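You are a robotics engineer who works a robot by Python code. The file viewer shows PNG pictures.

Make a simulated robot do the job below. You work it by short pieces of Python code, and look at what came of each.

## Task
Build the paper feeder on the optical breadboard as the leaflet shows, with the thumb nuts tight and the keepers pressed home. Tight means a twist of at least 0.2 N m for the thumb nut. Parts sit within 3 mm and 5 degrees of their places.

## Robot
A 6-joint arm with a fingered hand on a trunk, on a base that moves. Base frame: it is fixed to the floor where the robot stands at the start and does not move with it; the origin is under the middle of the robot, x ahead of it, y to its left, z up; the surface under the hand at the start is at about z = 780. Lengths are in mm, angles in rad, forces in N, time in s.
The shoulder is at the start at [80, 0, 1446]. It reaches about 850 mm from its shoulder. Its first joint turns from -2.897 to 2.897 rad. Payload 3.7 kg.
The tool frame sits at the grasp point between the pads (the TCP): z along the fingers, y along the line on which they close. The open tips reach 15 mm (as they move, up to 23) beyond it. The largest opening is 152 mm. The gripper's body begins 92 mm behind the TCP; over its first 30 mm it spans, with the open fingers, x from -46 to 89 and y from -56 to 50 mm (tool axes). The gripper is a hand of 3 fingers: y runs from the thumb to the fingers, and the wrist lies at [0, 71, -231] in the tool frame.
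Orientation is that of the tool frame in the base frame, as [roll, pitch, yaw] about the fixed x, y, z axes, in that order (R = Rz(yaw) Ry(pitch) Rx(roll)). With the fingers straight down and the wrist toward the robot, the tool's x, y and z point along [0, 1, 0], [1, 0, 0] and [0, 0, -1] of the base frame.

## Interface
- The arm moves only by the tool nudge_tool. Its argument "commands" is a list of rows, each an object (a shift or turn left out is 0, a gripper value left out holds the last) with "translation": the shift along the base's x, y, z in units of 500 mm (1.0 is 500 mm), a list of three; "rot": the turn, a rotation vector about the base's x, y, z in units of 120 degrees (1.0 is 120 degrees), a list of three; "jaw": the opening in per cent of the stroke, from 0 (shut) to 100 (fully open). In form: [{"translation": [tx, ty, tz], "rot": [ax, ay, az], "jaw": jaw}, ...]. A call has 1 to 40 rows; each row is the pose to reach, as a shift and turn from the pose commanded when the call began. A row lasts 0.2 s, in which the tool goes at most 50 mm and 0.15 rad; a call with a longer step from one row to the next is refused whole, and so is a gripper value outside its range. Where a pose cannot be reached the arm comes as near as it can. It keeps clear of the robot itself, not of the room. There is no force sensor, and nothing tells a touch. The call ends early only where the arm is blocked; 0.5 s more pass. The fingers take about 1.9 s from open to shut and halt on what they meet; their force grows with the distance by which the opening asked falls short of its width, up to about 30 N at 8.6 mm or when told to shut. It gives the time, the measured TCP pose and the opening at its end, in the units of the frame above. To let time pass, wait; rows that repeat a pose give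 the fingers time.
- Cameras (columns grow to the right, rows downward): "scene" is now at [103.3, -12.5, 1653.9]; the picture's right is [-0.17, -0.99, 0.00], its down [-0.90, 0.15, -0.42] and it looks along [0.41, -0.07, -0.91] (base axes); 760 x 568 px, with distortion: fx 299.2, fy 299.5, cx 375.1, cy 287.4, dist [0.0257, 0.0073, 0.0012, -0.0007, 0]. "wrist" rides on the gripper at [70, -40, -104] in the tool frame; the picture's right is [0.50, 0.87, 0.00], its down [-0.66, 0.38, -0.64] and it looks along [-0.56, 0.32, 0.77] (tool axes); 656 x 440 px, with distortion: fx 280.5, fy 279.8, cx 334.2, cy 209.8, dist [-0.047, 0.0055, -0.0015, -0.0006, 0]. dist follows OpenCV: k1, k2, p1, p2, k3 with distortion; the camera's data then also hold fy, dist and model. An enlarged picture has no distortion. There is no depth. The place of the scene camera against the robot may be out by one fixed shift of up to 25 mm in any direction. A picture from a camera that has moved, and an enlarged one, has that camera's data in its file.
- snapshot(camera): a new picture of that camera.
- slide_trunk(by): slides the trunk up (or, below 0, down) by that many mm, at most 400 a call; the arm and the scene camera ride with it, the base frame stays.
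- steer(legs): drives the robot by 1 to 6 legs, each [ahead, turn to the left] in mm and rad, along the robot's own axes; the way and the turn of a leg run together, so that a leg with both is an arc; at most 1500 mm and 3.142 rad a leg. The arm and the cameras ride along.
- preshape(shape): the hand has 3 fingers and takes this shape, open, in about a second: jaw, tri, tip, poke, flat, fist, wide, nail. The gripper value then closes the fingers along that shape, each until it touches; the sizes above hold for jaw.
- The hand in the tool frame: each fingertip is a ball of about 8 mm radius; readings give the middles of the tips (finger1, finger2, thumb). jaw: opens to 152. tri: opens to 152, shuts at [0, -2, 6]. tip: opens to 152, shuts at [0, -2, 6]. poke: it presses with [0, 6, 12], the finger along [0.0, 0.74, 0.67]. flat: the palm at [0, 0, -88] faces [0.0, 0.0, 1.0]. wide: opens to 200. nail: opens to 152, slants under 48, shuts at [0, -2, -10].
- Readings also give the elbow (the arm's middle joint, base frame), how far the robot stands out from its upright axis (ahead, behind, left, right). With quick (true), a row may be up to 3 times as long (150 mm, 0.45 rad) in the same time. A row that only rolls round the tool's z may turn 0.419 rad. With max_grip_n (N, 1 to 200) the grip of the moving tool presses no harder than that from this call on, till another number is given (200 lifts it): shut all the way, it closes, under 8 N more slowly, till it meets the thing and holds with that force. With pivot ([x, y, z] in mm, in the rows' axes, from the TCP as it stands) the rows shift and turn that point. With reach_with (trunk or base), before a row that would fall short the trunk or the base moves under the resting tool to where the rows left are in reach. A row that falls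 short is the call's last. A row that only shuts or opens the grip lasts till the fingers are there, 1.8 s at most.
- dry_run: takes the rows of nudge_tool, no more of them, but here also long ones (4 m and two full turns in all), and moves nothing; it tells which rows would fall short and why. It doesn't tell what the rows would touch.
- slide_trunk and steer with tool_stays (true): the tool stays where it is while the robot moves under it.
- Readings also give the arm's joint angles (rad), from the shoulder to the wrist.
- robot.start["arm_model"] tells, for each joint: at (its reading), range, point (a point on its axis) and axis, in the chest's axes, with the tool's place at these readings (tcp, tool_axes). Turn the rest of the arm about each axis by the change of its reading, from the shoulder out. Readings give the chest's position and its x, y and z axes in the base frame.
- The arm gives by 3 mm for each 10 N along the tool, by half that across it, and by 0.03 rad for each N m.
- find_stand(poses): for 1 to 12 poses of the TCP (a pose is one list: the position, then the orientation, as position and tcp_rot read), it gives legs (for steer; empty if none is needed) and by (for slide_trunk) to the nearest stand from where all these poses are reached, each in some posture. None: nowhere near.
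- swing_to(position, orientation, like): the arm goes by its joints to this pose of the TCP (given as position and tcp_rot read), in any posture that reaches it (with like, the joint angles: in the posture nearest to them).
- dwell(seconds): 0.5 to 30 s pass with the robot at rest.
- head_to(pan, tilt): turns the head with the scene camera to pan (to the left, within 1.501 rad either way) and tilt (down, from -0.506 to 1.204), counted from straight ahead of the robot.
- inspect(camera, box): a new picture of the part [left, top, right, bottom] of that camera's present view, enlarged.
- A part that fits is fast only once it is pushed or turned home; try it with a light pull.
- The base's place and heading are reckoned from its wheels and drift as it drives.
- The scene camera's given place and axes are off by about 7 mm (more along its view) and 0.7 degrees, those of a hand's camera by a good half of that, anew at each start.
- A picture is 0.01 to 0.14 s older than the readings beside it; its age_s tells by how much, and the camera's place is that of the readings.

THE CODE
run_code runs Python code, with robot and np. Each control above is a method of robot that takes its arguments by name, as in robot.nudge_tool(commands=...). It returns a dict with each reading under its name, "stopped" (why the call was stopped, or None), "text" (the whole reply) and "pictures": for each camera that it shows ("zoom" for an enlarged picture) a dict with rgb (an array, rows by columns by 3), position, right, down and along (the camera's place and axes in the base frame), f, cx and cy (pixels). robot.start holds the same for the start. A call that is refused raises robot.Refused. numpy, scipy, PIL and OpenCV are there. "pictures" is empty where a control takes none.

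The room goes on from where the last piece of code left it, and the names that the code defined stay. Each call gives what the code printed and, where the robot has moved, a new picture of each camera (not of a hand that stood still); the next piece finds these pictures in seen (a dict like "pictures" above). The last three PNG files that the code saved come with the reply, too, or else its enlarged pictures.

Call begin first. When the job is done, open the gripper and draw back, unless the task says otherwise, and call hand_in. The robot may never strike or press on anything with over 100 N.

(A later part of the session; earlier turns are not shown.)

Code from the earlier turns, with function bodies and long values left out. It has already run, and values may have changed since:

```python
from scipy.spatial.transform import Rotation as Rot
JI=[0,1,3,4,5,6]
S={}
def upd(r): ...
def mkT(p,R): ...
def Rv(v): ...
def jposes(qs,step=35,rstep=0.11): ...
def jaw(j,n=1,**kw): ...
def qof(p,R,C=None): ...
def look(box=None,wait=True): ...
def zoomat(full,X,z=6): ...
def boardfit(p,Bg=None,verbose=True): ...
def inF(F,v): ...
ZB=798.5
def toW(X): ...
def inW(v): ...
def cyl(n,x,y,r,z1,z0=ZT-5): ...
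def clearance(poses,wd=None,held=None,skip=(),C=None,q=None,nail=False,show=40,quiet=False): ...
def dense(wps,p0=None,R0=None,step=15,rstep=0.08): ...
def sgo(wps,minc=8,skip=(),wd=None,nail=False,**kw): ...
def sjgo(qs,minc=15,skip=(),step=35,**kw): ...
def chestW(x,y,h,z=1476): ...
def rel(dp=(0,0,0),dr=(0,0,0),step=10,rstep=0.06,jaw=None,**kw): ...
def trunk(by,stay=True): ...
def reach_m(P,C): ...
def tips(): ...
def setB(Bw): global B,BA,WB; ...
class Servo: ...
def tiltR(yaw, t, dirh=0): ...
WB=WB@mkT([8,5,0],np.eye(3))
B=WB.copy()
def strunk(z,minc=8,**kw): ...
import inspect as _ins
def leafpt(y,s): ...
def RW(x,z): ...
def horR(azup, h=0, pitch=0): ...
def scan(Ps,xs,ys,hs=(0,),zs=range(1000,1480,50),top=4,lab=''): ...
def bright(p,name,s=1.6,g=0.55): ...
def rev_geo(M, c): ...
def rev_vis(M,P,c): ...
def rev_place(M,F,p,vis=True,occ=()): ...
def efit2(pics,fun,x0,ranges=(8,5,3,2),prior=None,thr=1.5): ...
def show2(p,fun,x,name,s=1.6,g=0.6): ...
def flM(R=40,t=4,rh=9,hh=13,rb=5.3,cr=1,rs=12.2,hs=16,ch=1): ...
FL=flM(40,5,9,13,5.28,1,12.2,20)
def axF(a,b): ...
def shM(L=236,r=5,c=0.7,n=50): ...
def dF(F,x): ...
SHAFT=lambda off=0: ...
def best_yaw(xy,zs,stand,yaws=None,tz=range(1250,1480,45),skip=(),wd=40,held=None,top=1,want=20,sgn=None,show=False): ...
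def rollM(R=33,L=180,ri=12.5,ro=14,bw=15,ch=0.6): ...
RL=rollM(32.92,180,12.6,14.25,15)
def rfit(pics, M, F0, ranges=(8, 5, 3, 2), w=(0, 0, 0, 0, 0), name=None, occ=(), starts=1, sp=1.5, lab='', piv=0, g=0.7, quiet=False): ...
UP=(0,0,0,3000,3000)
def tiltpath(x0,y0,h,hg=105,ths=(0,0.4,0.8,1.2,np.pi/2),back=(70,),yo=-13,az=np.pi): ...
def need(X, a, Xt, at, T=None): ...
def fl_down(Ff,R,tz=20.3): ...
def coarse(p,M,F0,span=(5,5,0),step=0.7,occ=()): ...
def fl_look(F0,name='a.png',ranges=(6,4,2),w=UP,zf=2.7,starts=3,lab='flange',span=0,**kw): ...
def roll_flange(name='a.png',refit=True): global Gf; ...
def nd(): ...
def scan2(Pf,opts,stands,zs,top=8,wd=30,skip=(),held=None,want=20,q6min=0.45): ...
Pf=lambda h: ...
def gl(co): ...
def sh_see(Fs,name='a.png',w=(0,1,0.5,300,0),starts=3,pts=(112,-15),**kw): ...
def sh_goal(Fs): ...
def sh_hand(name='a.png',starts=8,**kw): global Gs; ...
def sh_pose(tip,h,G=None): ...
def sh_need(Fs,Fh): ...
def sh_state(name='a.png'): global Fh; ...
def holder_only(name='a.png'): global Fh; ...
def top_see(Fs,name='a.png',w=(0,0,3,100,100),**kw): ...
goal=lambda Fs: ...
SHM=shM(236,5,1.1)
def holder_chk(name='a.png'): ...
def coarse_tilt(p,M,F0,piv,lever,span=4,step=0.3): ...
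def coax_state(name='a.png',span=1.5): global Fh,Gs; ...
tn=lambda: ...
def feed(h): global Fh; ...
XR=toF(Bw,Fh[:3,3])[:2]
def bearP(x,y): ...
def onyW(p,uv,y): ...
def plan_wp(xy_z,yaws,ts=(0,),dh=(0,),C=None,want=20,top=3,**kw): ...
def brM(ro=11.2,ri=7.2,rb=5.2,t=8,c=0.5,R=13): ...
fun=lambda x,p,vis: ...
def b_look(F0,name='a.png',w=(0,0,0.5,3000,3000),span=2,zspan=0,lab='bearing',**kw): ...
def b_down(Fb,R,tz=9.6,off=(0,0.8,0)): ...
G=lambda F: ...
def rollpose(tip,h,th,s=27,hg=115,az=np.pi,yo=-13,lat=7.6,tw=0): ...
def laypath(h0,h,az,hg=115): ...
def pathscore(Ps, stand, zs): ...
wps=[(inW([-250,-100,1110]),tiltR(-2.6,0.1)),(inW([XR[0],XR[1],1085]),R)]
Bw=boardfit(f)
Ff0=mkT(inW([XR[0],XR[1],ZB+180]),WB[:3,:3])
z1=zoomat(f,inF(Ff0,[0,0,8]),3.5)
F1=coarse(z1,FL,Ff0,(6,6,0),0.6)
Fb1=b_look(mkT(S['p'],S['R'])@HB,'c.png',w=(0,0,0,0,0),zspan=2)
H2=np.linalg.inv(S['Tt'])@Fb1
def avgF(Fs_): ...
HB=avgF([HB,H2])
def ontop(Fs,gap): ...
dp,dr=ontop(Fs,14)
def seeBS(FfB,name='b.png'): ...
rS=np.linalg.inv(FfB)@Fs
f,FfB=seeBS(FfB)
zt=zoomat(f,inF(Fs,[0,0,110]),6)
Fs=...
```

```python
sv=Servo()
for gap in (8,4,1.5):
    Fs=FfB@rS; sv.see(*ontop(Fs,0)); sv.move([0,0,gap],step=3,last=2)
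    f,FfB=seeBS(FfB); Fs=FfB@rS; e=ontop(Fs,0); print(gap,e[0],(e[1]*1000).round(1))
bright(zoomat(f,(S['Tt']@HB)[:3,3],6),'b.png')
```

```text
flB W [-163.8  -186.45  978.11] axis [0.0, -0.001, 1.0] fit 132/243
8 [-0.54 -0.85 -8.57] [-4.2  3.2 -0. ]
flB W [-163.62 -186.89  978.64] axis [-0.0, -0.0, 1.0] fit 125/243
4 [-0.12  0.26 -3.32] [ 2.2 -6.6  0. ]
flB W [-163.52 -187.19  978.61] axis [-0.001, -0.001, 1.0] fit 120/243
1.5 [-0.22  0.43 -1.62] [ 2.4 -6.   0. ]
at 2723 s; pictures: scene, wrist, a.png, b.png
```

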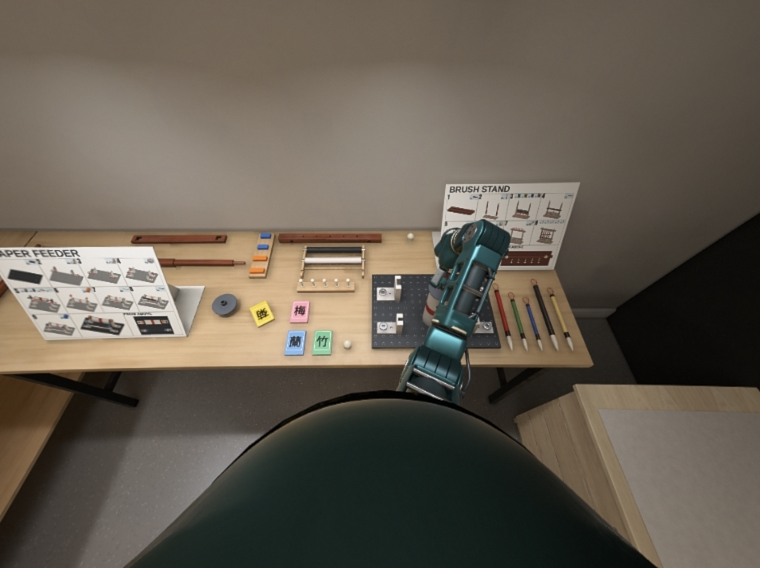

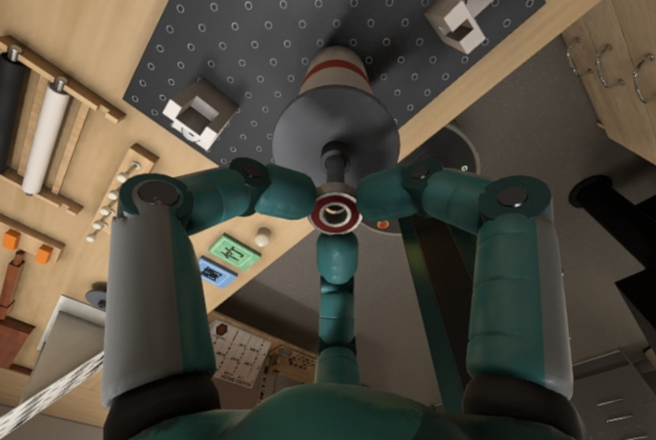

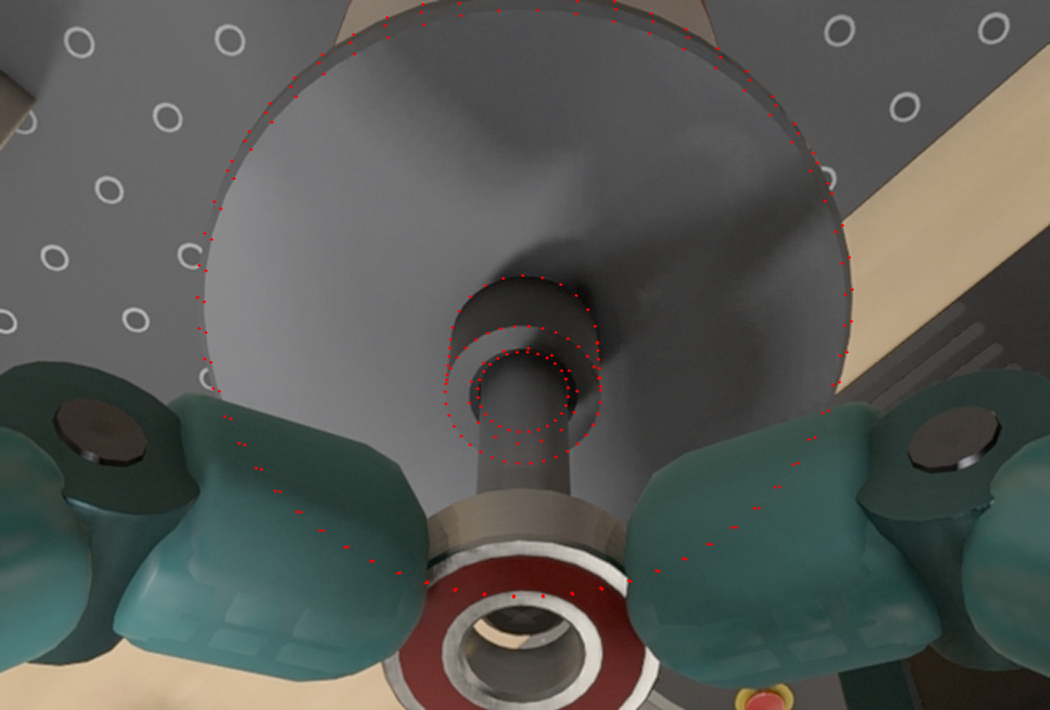

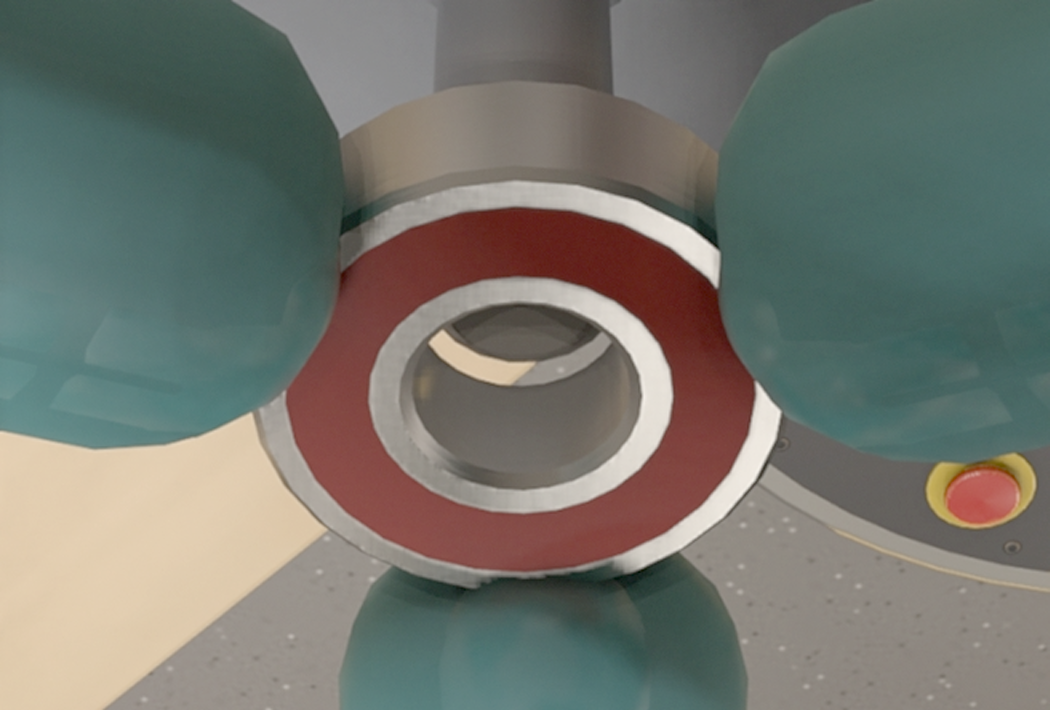

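```python
sv.see(*ontop(FfB@rS,0)); sv.move([0,0,-3.5],step=1.5,last=2)
f,FfB=seeBS(FfB); e=ontop(FfB@rS,0); print(e[0],(e[1]*1000).round(1))
Fb1=b_look(S['Tt']@HB,'b.png',w=(0,0,0,0,0),zspan=2); print((np.linalg.inv(S['Tt'])@Fb1)[:3,2:].T.round(3)); tips()
```

```text
flB W [-163.4  -186.72  978.1 ] axis [-0.0, -0.001, 1.0] fit 121/243
[ 0.43 -0.15  3.24] [4.3 2.5 0. ]
bearing W [-164.52 -186.38 1033.47] axis [-0.017, -0.019, 1.0] fit 91/155
[[ 0.03 -0.01 -1.  ]
 [-0.03 -1.03 -5.82]]
23.2 [[15.9, 9.1, -10.2], [-15.8, 8.4, -10.8], [-0.9, -20.2, -10.8]]
at 2726 s; pictures: scene, wrist, a.png, b.png
```

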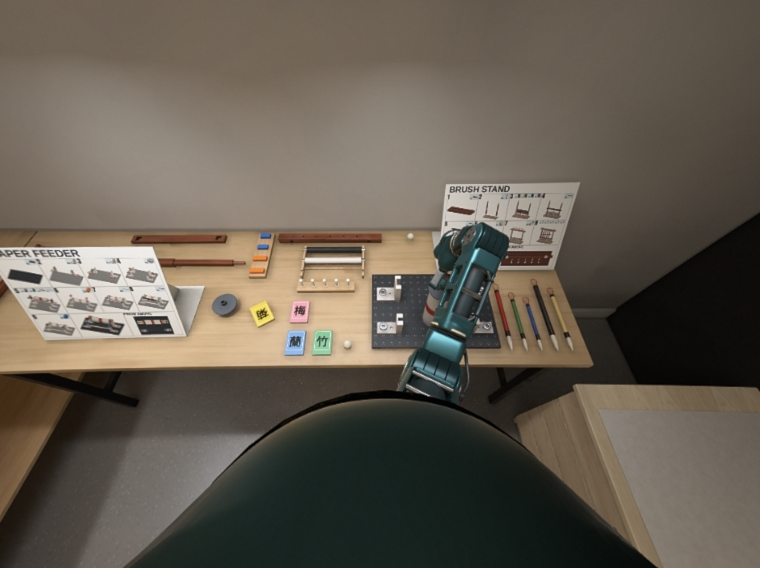

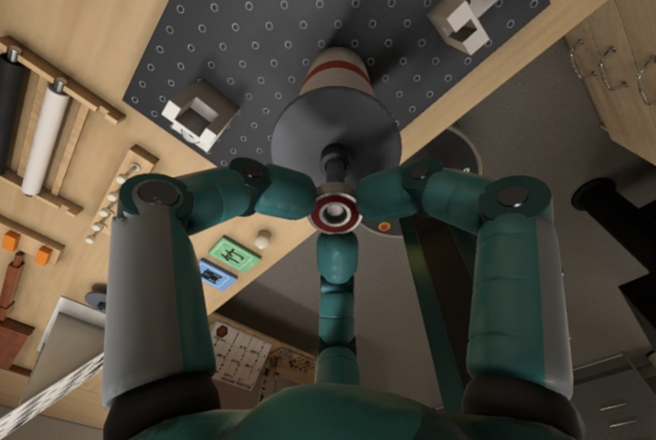

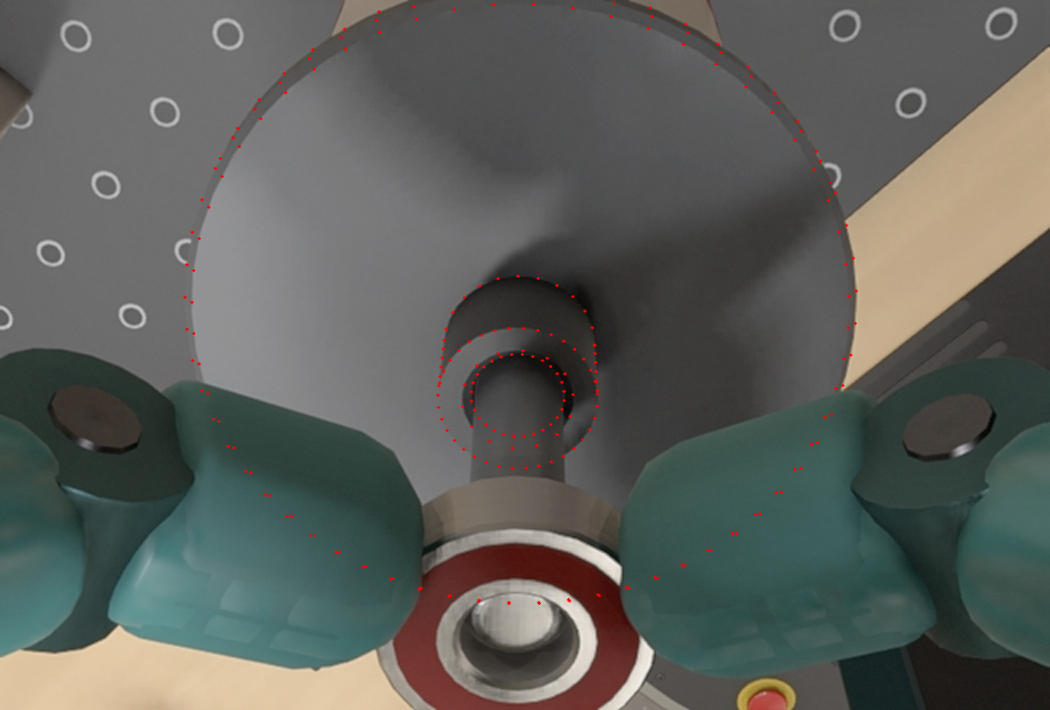

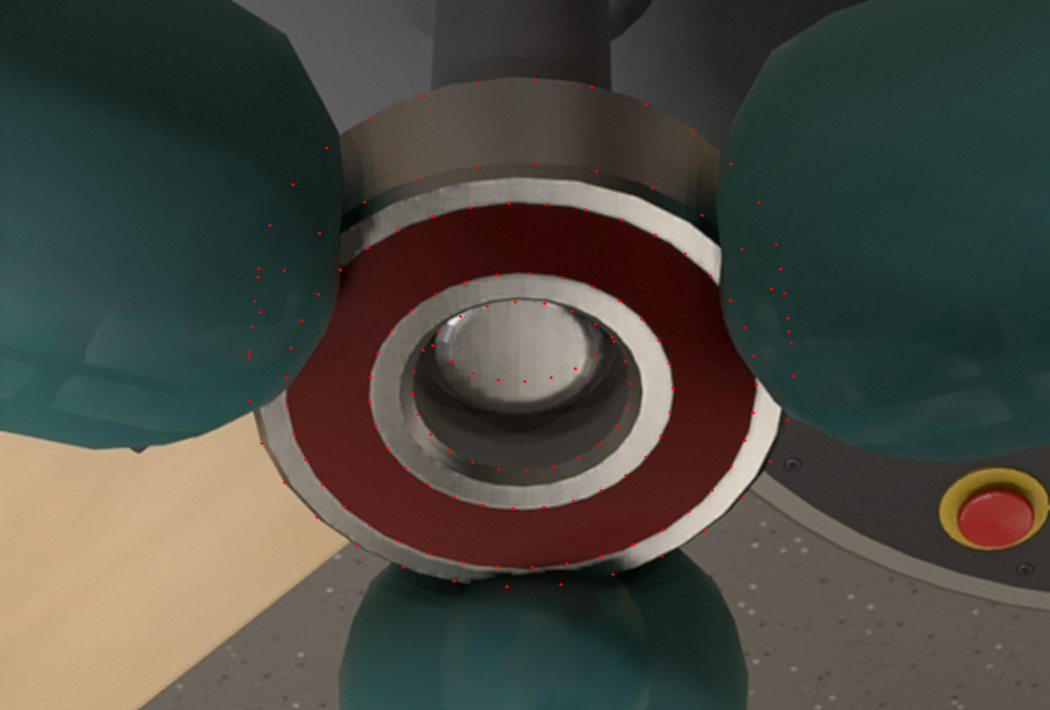

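```python
sv.move([0,0,-11],step=2,last=2)
f=look(); bright(zoomat(f,(S['Tt']@HB)[:3,3],6),'a.png'); print(toW(S['Tt'][:3,3]))
sv.move([0,0,-7],step=2,last=2)
f=look(); bright(zoomat(f,(S['Tt']@HB)[:3,3],6),'b.png'); print(toW(S['Tt'][:3,3]))
```

```text
[-164.85 -185.88 1020.53]
[-165.79 -186.99 1023.61]
at 2729 s; pictures: scene, wrist, a.png, b.png
```

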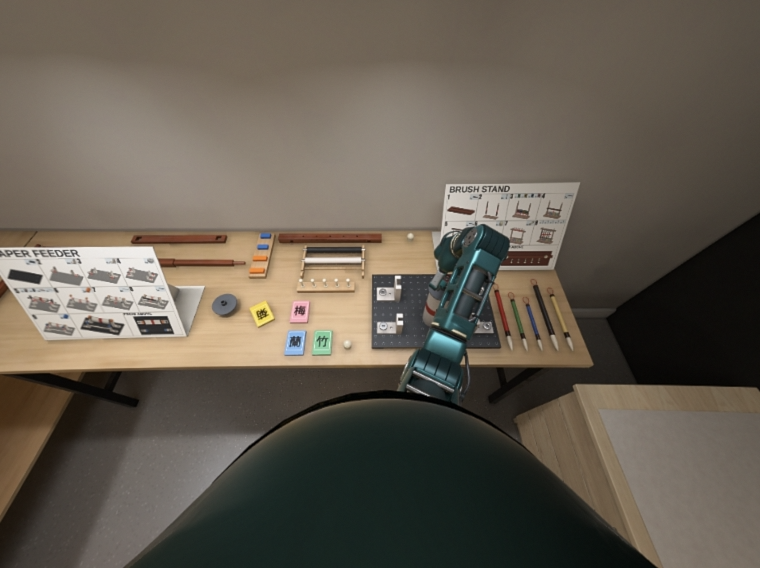

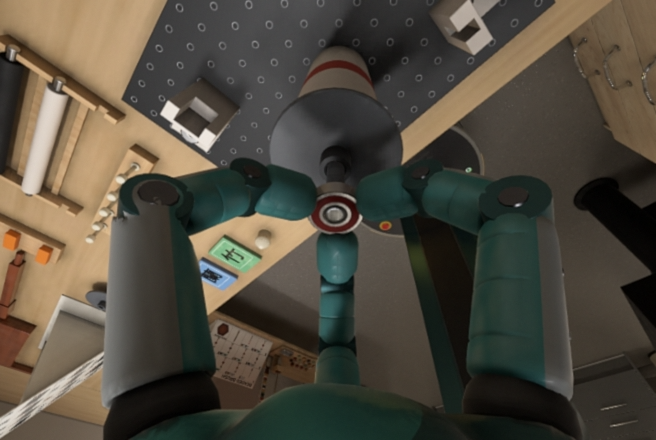

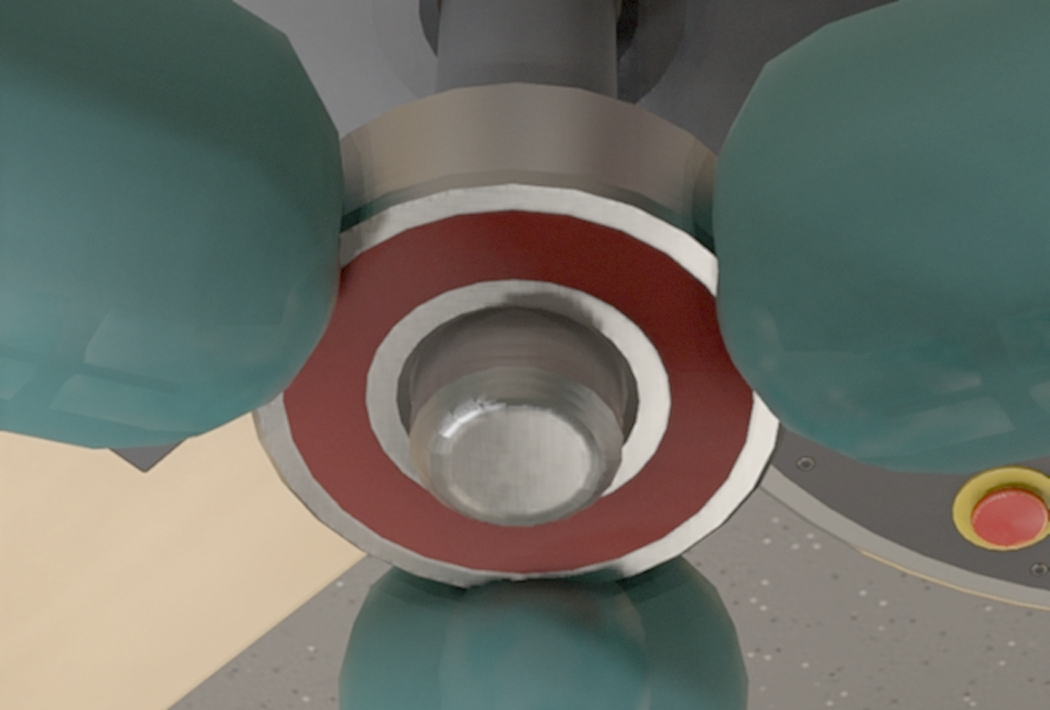

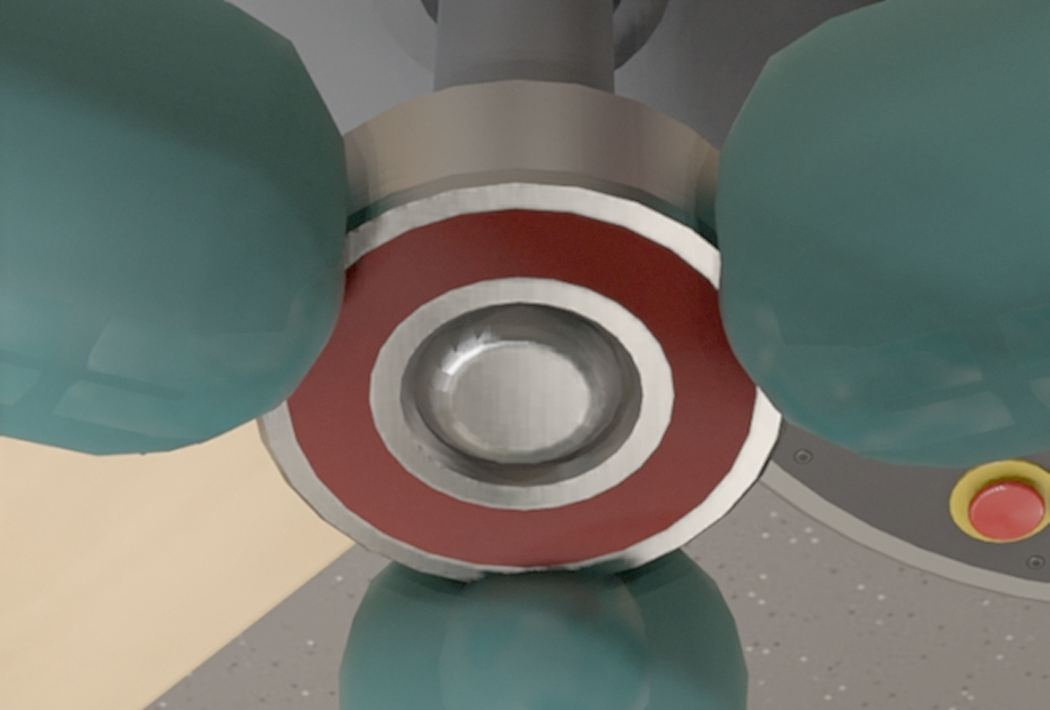

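```python
sv.move([0,0,-36.2],step=4,last=2)
f=look(); bright(zoomat(f,(S['Tt']@HB)[:3,3],3),'a.png'); print(toW(S['Tt'][:3,3]))
jaw(28,max_grip_n=10); tips()
rel([0,0,70],step=10); S['held']=None
f=look(); bright(zoomat(f,inF(FfB,[0,0,25]),3),'b.png')
```

```text
[-165.41 -187.41  995.04]
42.1 [[26.3, 15.0, -10.0], [-25.5, 14.4, -10.7], [0.1, -29.1, -9.7]]
at 2736 s; pictures: scene, wrist, a.png, b.png
```

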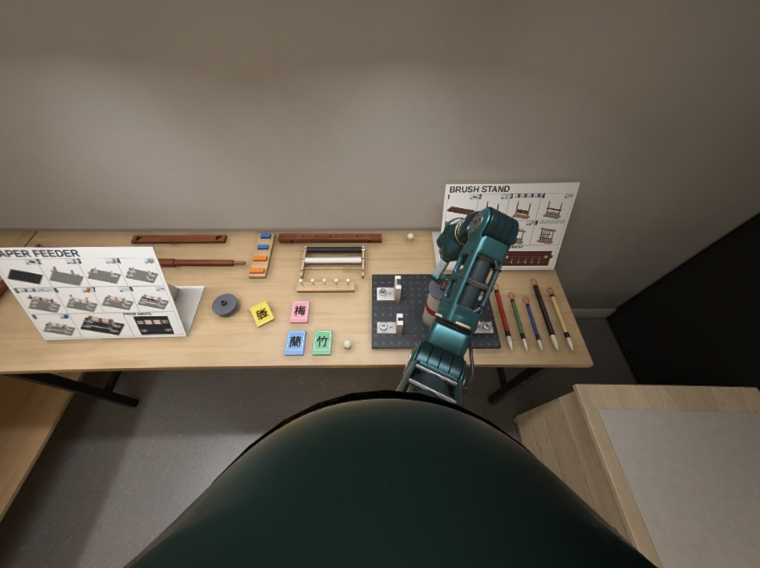

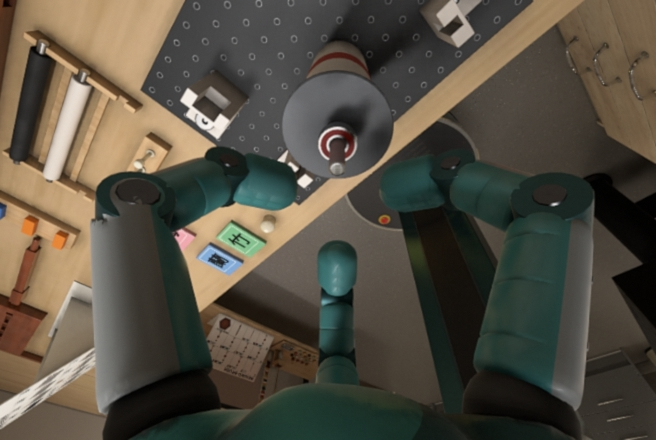

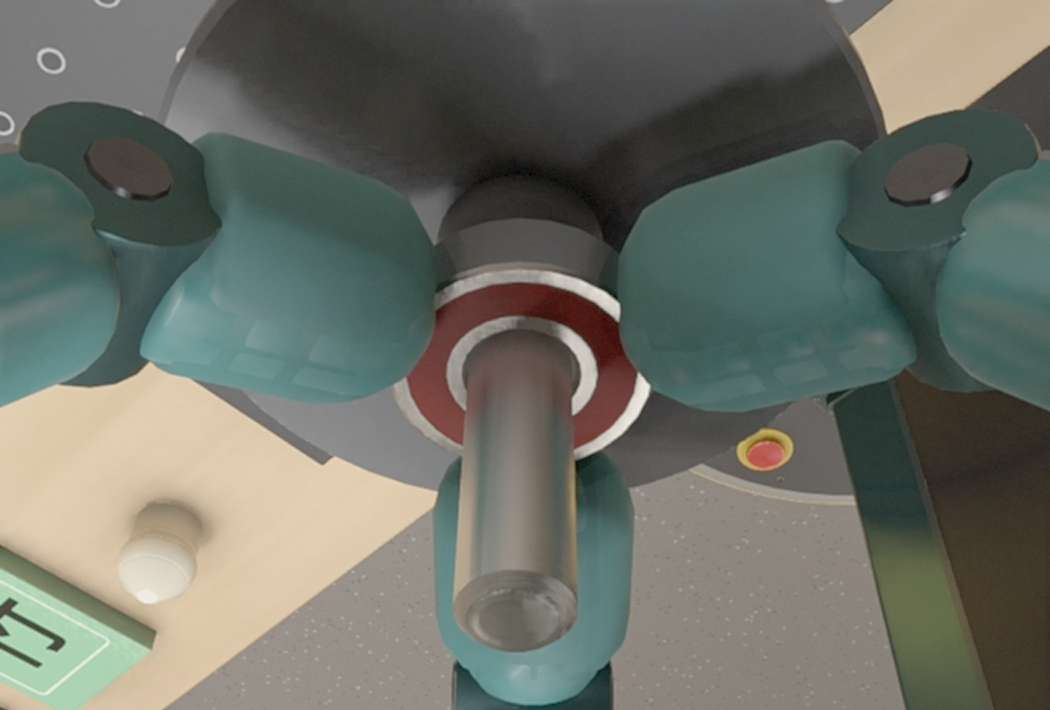

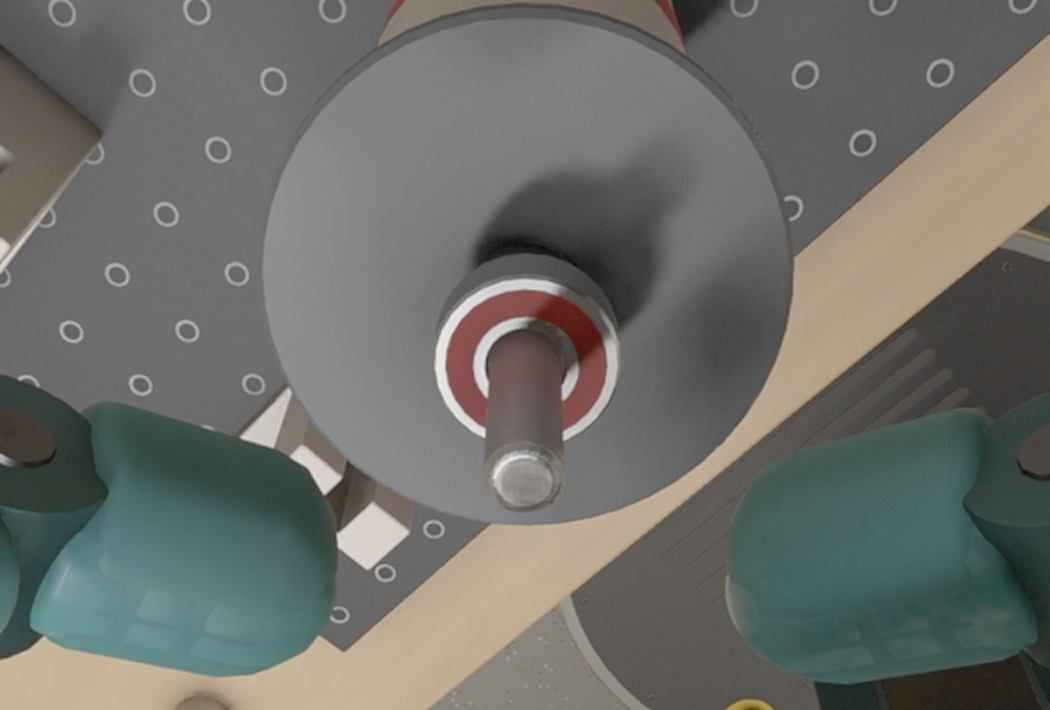

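```python
cyl('brB',-163.5,-186.7,14,ZB+207,ZB+197)
XR=np.array([-163.4,-186.8])
HG=110; YO=-13
def uvd(h,th):
    d=np.array([np.cos(h),np.sin(h),0]); return d*np.sin(th)+np.array([0,0,np.cos(th)]),d*np.cos(th)-np.array([0,0,np.sin(th)]),d
def rollF(b,h,th):
    # roll frame (base frame): origin at the open end's centre, z along the axis, x toward the low side
    u,v,d=uvd(h,th); return WB@mkT(b,np.array([v,np.cross(u,v),u]).T)
HR=np.linalg.inv(mkT(inW([0,0,HG])-horR(0,0)@[0,YO,6],horR(0,0)))@rollF([0,0,0],0,0)
def toolof(F): T=F@np.linalg.inv(HR); return (T[:3,3],T[:3,:3])
YW=-82.05; XW=-199
def corner(th,ob=0,ef=1.0,ew=1.0,s=27.7,lift=0):
    h=-np.pi/2+ob; u,v,d=uvd(h,th); lat=8.7; n=np.array([0,-1.,0]); c=u@n; sn=np.sqrt(1-c*c)
    tipext=max(3.8*sn,5*sn-1.2*c); dist=max(ew+32.9*sn,tipext+s*c-lat*(v@n))
    off=s*u-lat*v
    return rollF([XW+off[0],YW-dist,ZB+ef+32.9*np.sin(th)+lift],h,th)
def free(xy,h,th,ef=1.5): return rollF([xy[0],xy[1],ZB+ef+32.9*np.sin(th)],h,th)
rad=np.radians
def laypath2(h0=0):
    P0=toolof(free(XR,h0,0,0)); Ps=[(P0[0]-80*P0[1][:,2],P0[1]),P0]
    Ps+=[toolof(F) for F in [free(XR,h0-0.2,0.3),free(XR+[-5,15],-0.8,0.55),free([-190,-140],-1.3,0.62),corner(0.7),corner(rad(54)),corner(rad(62)),corner(rad(69),rad(19)),corner(rad(82),rad(19)),corner(rad(89),rad(19),lift=10),corner(rad(90),rad(19),lift=110),rollF([-240,-187,ZB+140],0,np.pi/2),rollF([-275,-187,ZB+35],0,rad(88))]]
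    return Ps
for h0 in (0,-0.3):
  Ps=laypath2(h0); res=[]
  for st_ in [(-717,-6,0)]+[(x,y,0) for x in (-720,-680,-640,-600) for y in (-50,0,50,100,150,200)]:
    b=pathscore(Ps,st_,range(1150,1480,27))
    if b: res.append((b[0]-b[1]*0.0004,st_,b))
  for r_ in res[:1]+sorted(res,key=lambda a:-a[0])[:4]: print(h0,round(r_[2][0],2),r_[1],r_[2][2])
C=chestW(-717,-6,0,1366)
for P in laypath2(0): m,q=reach_m(P,C); print(round(m,2),None if q is None else q[JI].round(2))
```

```text
0 0.12 (-717, -6, 0) [1393, 1339, 1285, 1258, 1258, 1258, 1258, 1258, 1258, 1258, 1285, 1339, 1366, 1339]
0 0.15 (-680, 0, 0) [1285, 1285, 1285, 1285, 1285, 1285, 1285, 1285, 1285, 1285, 1312, 1366, 1420, 1393]
0 0.2 (-720, -50, 0) [1420, 1366, 1339, 1312, 1258, 1258, 1258, 1258, 1258, 1258, 1285, 1339, 1393, 1366]
0 0.08 (-680, 50, 0) [1393, 1366, 1366, 1366, 1366, 1366, 1366, 1366, 1366, 1366, 1366, 1366, 1366, 1339]
0 0.11 (-720, 0, 0) [1366, 1312, 1258, 1258, 1258, 1258, 1258, 1258, 1258, 1258, 1258, 1285, 1339, 1339]
-0.3 0.12 (-717, -6, 0) [1447, 1393, 1393, 1339, 1312, 1312, 1312, 1312, 1312, 1312, 1312, 1339, 1366, 1339]
-0.3 0.15 (-680, 0, 0) [1474, 1420, 1420, 1366, 1339, 1339, 1339, 1339, 1339, 1339, 1339, 1366, 1420, 1393]
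-0.3 0.11 (-720, 0, 0) [1447, 1393, 1393, 1339, 1312, 1312, 1312, 1312, 1312, 1312, 1312, 1312, 1339, 1339]
-0.3 0.08 (-680, 50, 0) [1447, 1393, 1393, 1366, 1366, 1366, 1366, 1366, 1366, 1366, 1366, 1366, 1366, 1339]
-0.3 0.12 (-717, -6, 0) [1447, 1393, 1393, 1339, 1312, 1312, 1312, 1312, 1312, 1312, 1312, 1339, 1366, 1339]
0.26 [ 1.04  0.11  1.11  1.51 -1.72 -0.35]
0.44 [ 0.84  0.29  0.85  1.58 -1.54 -0.43]
0.31 [ 0.7   0.16  1.35  1.35 -1.22  0.22]
0.24 [ 0.37  0.09  1.63  0.54 -0.66  1.36]
0.25 [ 0.1   0.1   1.66 -0.53 -0.76  2.59]
0.04 [-0.02  0.17  1.62 -0.77 -1.04  2.97]
0.18 [ 0.13  0.18  1.69 -0.43 -1.07  2.82]
0.26 [ 0.23  0.21  1.68 -0.23 -1.1   2.75]
0.46 [ 0.37  0.31  1.54  0.23 -1.11  2.28]
0.59 [ 0.47  0.44  1.3   0.44 -1.17  2.23]
0.67 [ 0.52  0.52  1.16  0.53 -1.22  2.21]
0.49 [ 0.53  0.58  1.44  0.51 -1.52  2.39]
0.12 [ 0.48  1.04  0.47  0.63 -1.83  1.15]
-9 None
at 2736 s; pictures: none, as the robot has not moved
```

```python
def constscore(Ps,stand,z):
    C=chestW(*stand,z); m=9; qs=[]
    for P in Ps:
        a,q=reach_m(P,C)
        if a<0: return -9,None
        m=min(m,a,abs(q[5])-0.3); qs.append(q)
    if max(np.abs(qs[i+1]-qs[i]).max() for i in range(len(qs)-1))>1.4: return -8,None
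    return m,qs
res=[]
for h0 in (0,-0.3,-0.6):
  Ps=laypath2(h0)[:12]
  for st_ in [(x,y,0) for x in (-760,-720,-680,-640,-600,-560,-520) for y in (-100,-50,0,50,100,150,200,250)]:
    for z in range(1150,1480,27):
        m,qs=constscore(Ps,st_,z)
        if m>0: res.append((m,h0,st_,z))
res.sort(reverse=True)
for r_ in res[:10]: print(round(r_[0],2),r_[1:])
print([ (round(r_[0],2),r_[1:]) for r_ in res if r_[2]==(-720,0,0)][:4])
```

```text
0.32 (-0.3, (-680, 200, 0), 1231)
0.32 (-0.3, (-720, 150, 0), 1258)
0.32 (-0.3, (-720, 150, 0), 1231)
0.31 (-0.3, (-680, 150, 0), 1339)
0.31 (-0.3, (-720, 150, 0), 1204)
0.3 (-0.3, (-680, 150, 0), 1312)
0.3 (-0.3, (-760, 150, 0), 1150)
0.3 (0, (-760, 50, 0), 1231)
0.3 (0, (-760, 50, 0), 1285)
0.3 (0, (-760, 50, 0), 1258)
[(np.float64(0.2), (0, (-720, 0, 0), 1285)), (np.float64(0.2), (0, (-720, 0, 0), 1258)), (np.float64(0.2), (0, (-720, 0, 0), 1312)), (np.float64(0.17), (0, (-720, 0, 0), 1231))]
at 2736 s; pictures: none, as the robot has not moved
```

```python
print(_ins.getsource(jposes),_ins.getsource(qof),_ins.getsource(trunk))
sgo([(inW([-290,-150,1100]),tiltR(-2.6,0.25))],step=25,nail=True)
r=upd(robot.preshape(shape='jaw')); print(r['width'])
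P0=toolof(free(XR,0,0,0)); 
for z in (1476,1400,1340,1285):
    C=S['C'].copy(); C[2,3]=z
    for back,up,pt in [(130,0,0),(130,60,0.3),(130,100,0.6),(120,140,0.9)]:
        Rr=horR(0,-0.1,pt); P=(P0[0]-back*P0[1][:,2]+[0,0,up],Rr); m,q=reach_m(P,C); print(z,back,up,pt,round(m,2),None if q is None else q[JI].round(2))
print(S['q'][JI])
```

```text
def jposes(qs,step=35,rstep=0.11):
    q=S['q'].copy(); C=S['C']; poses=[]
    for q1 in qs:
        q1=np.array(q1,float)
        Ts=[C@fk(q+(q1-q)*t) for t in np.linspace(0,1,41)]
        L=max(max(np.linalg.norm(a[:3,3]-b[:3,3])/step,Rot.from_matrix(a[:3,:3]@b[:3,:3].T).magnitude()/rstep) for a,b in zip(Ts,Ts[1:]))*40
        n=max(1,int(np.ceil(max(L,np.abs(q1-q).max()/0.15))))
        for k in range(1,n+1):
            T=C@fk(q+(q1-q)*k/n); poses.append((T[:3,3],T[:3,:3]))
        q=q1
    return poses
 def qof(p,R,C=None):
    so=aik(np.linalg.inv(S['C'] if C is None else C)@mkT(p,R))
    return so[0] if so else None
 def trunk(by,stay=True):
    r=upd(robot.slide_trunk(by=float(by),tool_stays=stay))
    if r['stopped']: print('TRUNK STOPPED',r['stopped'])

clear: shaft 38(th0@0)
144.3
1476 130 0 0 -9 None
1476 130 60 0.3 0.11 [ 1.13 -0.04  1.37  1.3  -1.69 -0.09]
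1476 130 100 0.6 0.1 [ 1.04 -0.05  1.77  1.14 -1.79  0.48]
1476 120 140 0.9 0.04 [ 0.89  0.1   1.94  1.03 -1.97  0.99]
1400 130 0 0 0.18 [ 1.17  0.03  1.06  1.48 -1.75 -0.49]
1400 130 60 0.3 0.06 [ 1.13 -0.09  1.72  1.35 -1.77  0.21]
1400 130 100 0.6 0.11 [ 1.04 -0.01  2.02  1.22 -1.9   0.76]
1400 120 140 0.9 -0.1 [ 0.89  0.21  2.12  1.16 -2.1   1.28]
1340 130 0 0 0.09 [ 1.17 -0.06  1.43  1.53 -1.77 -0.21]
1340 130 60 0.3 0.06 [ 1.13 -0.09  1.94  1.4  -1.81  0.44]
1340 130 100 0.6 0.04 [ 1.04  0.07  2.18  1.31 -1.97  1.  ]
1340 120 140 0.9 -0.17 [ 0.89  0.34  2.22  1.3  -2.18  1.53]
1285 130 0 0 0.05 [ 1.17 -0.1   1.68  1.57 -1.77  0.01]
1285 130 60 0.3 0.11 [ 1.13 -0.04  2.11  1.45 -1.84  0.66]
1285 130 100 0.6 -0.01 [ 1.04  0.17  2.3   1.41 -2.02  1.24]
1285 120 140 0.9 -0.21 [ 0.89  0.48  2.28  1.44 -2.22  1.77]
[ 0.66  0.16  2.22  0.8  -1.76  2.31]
at 2738 s; pictures: scene, wrist
```

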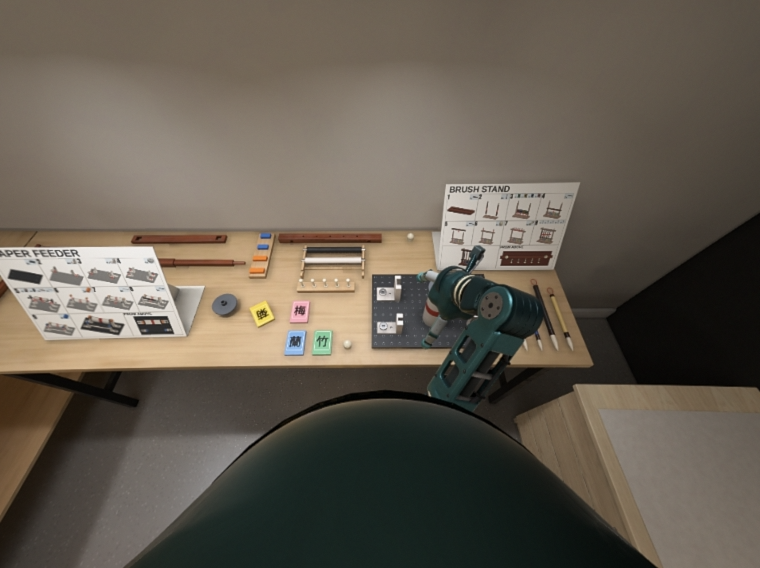

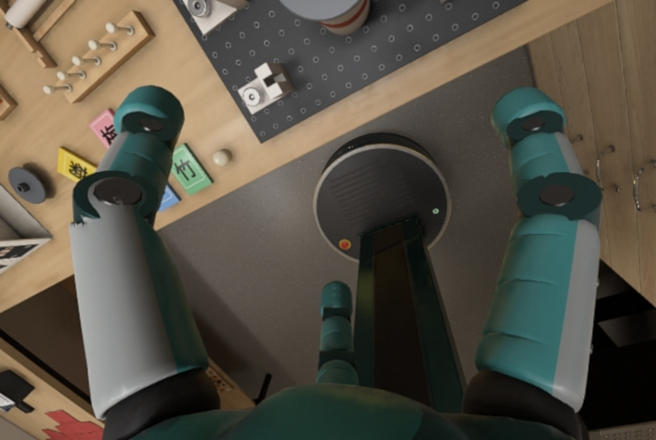

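```python
jaw(74); print(S['w'])
def pre(back,up,pt,h=-0.1): return (P0[0]-back*P0[1][:,2]+[0,0,up],horR(0,h,pt))
qs=[qof(*pre(130,100,0.6)),qof(*pre(130,60,0.3))]
sjgo(qs,step=25,minc=20)
strunk(1400)
sgo([pre(100,8,0,0)],step=20)
print(S['q'][JI],S['C'][2,3]); f=look(); bright(f,'a.png')
```

```text
111.8
clear: 
clear: 
[ 1.08  0.17  0.88  1.47 -1.77 -0.54] 1403.2
at 2747 s; pictures: scene, wrist, a.png
```

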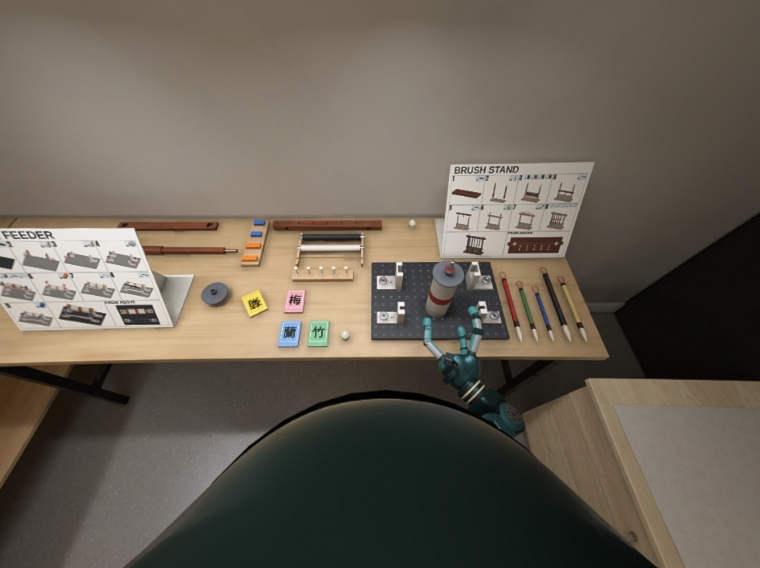

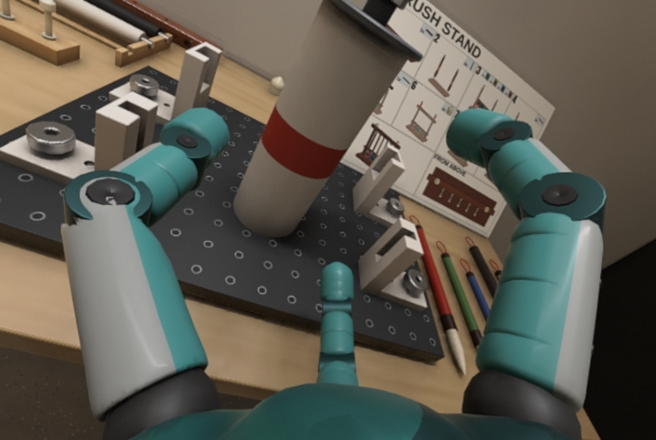

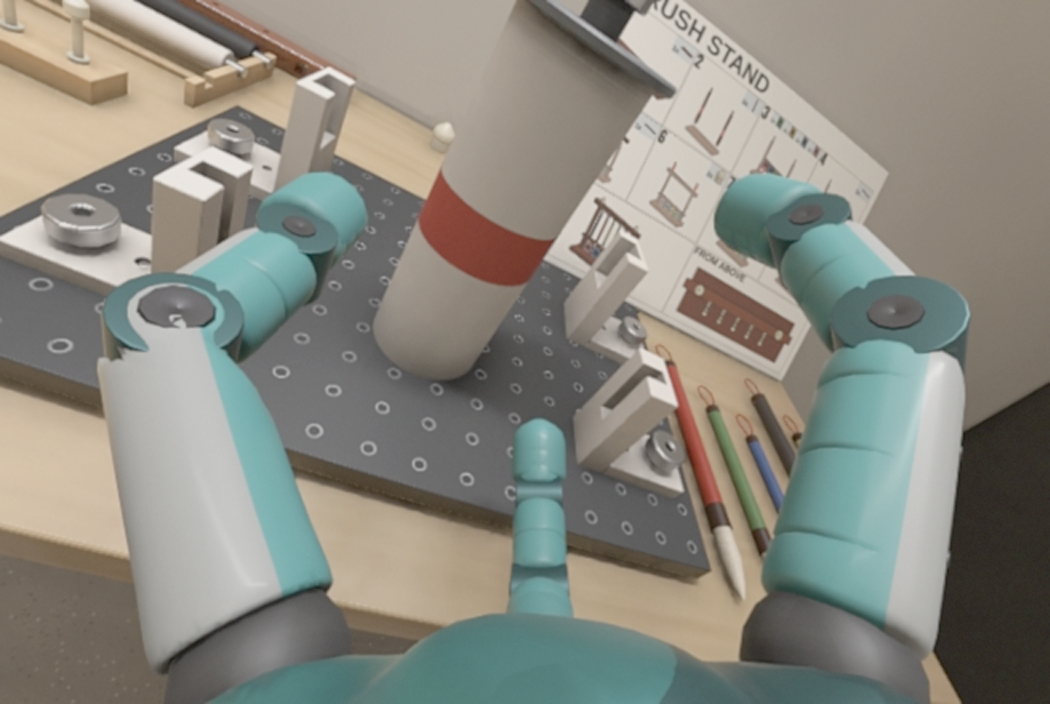

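```python
Bw=boardfit(f); print(Rot.from_matrix(Bw[:3,:3]@B[:3,:3].T).as_rotvec()*1000, Bw[2,3])
Fr0=mkT(inW([XR[0],XR[1],ZB+90]),WB[:3,:3])
def roll_see(F0,name='a.png',w=(0,0,0,300,300),occ=(),**kw):
    f=look(); return rfit([f],RL,F0,ranges=(5,3,2),w=w,name=name,lab='roll',starts=3,sp=0.8,occ=occ,**kw)
Fr=roll_see(Fr0)
clearance(dense([(P0[0]+P0[1]@[0,2,0],P0[1])]),show=60)
```

```text
board: n 53 rms 0.11 shift [-1.26  0.06 -1.01] rot [-1.93 -0.24 -1.2 ]
[-1.93 -0.24 -1.2 ] 797.2055138193682
roll W [-164.32 -186.6   890.67] axis [0.02, -0.001, 1.0] fit 160/228
clear: flB 6(f10@6), roll 7(f10@6), brB 37(f10@6), shaft 40(f10@6), board 43(f21@6), SR 48(f22@6), SL 57(th1@6), table 59(f21@6)
at 2748 s; pictures: scene, wrist, a.png
```

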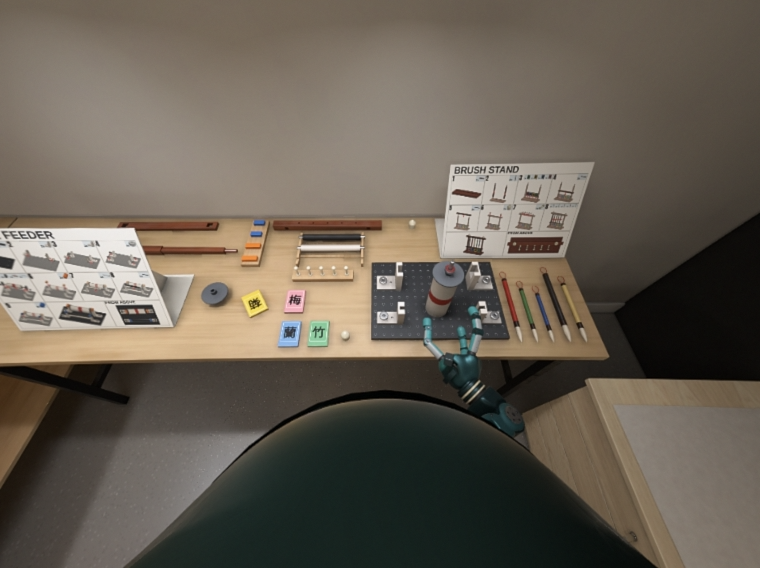

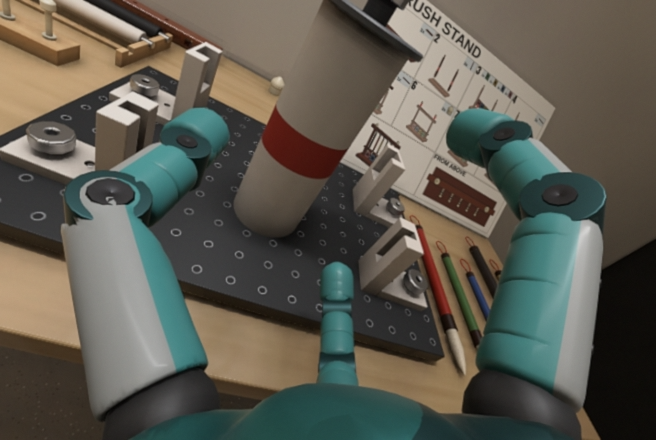

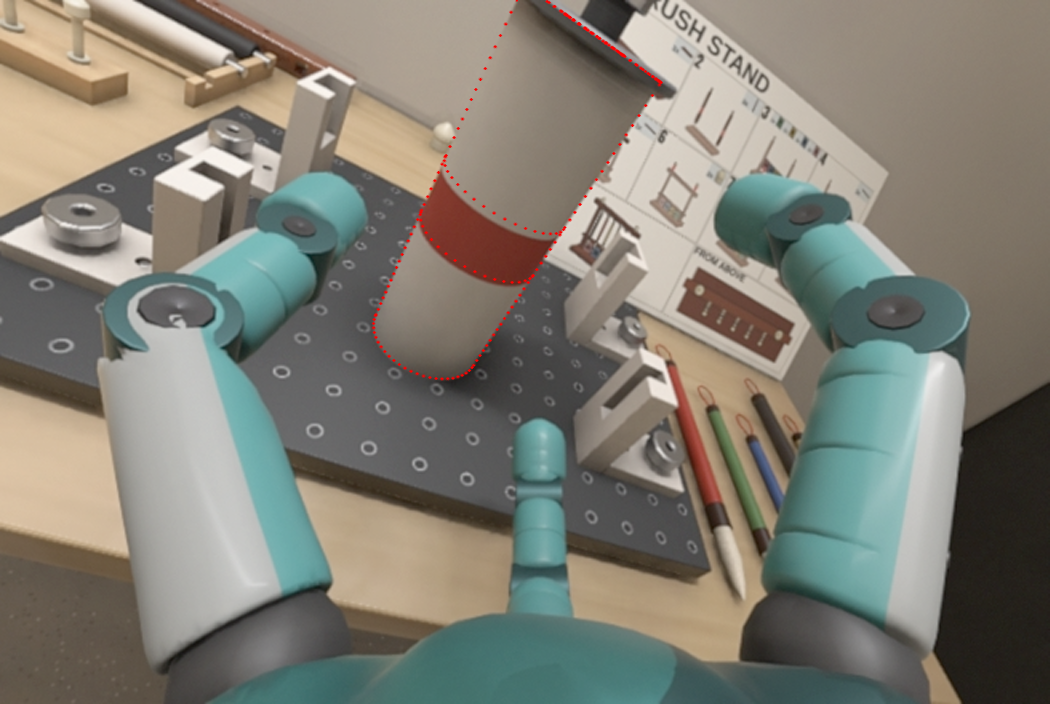

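```python
setB(Bw)
HG=107
HR=np.linalg.inv(mkT(inW([0,0,HG])-horR(0,0)@[0,YO,6],horR(0,0)))@rollF([0,0,0],0,0)
P0=toolof(free(XR,0,0,0)); R=P0[1]
sgo([(P0[0]+R@[0,2,-45],R)],step=15,minc=5)
strunk(1330)
def bsee(f=None,upd_=True,verbose=False):
    # board pose from the wrist picture; gives the tool pose in W by the picture alone
    f=look() if f is None else f; Bw=boardfit(f,verbose=verbose); Bz=Bw@mkT([0,0,-ZB],np.eye(3))
    return WB@np.linalg.inv(Bz)@f['Tt'],f
Tv,f=bsee(verbose=True); print(toW(Tv[:3,3]),toW(S['Tt'][:3,3]),toW(P0[0]+R@[0,2,-45]))
bright(f,'a.png')
```

```text
clear: flB 22(f10@3), roll 25(f10@3), board 40(f21@3)
board: n 37 rms 0.10 shift [-0.43 -1.09 -0.66] rot [-3.21 -0.45 -1.23]
[-216.75 -201.87  907.  ] [-217.13 -202.55  906.29] [-214.4 -201.8  905.5]
at 2751 s; pictures: scene, wrist, a.png
```

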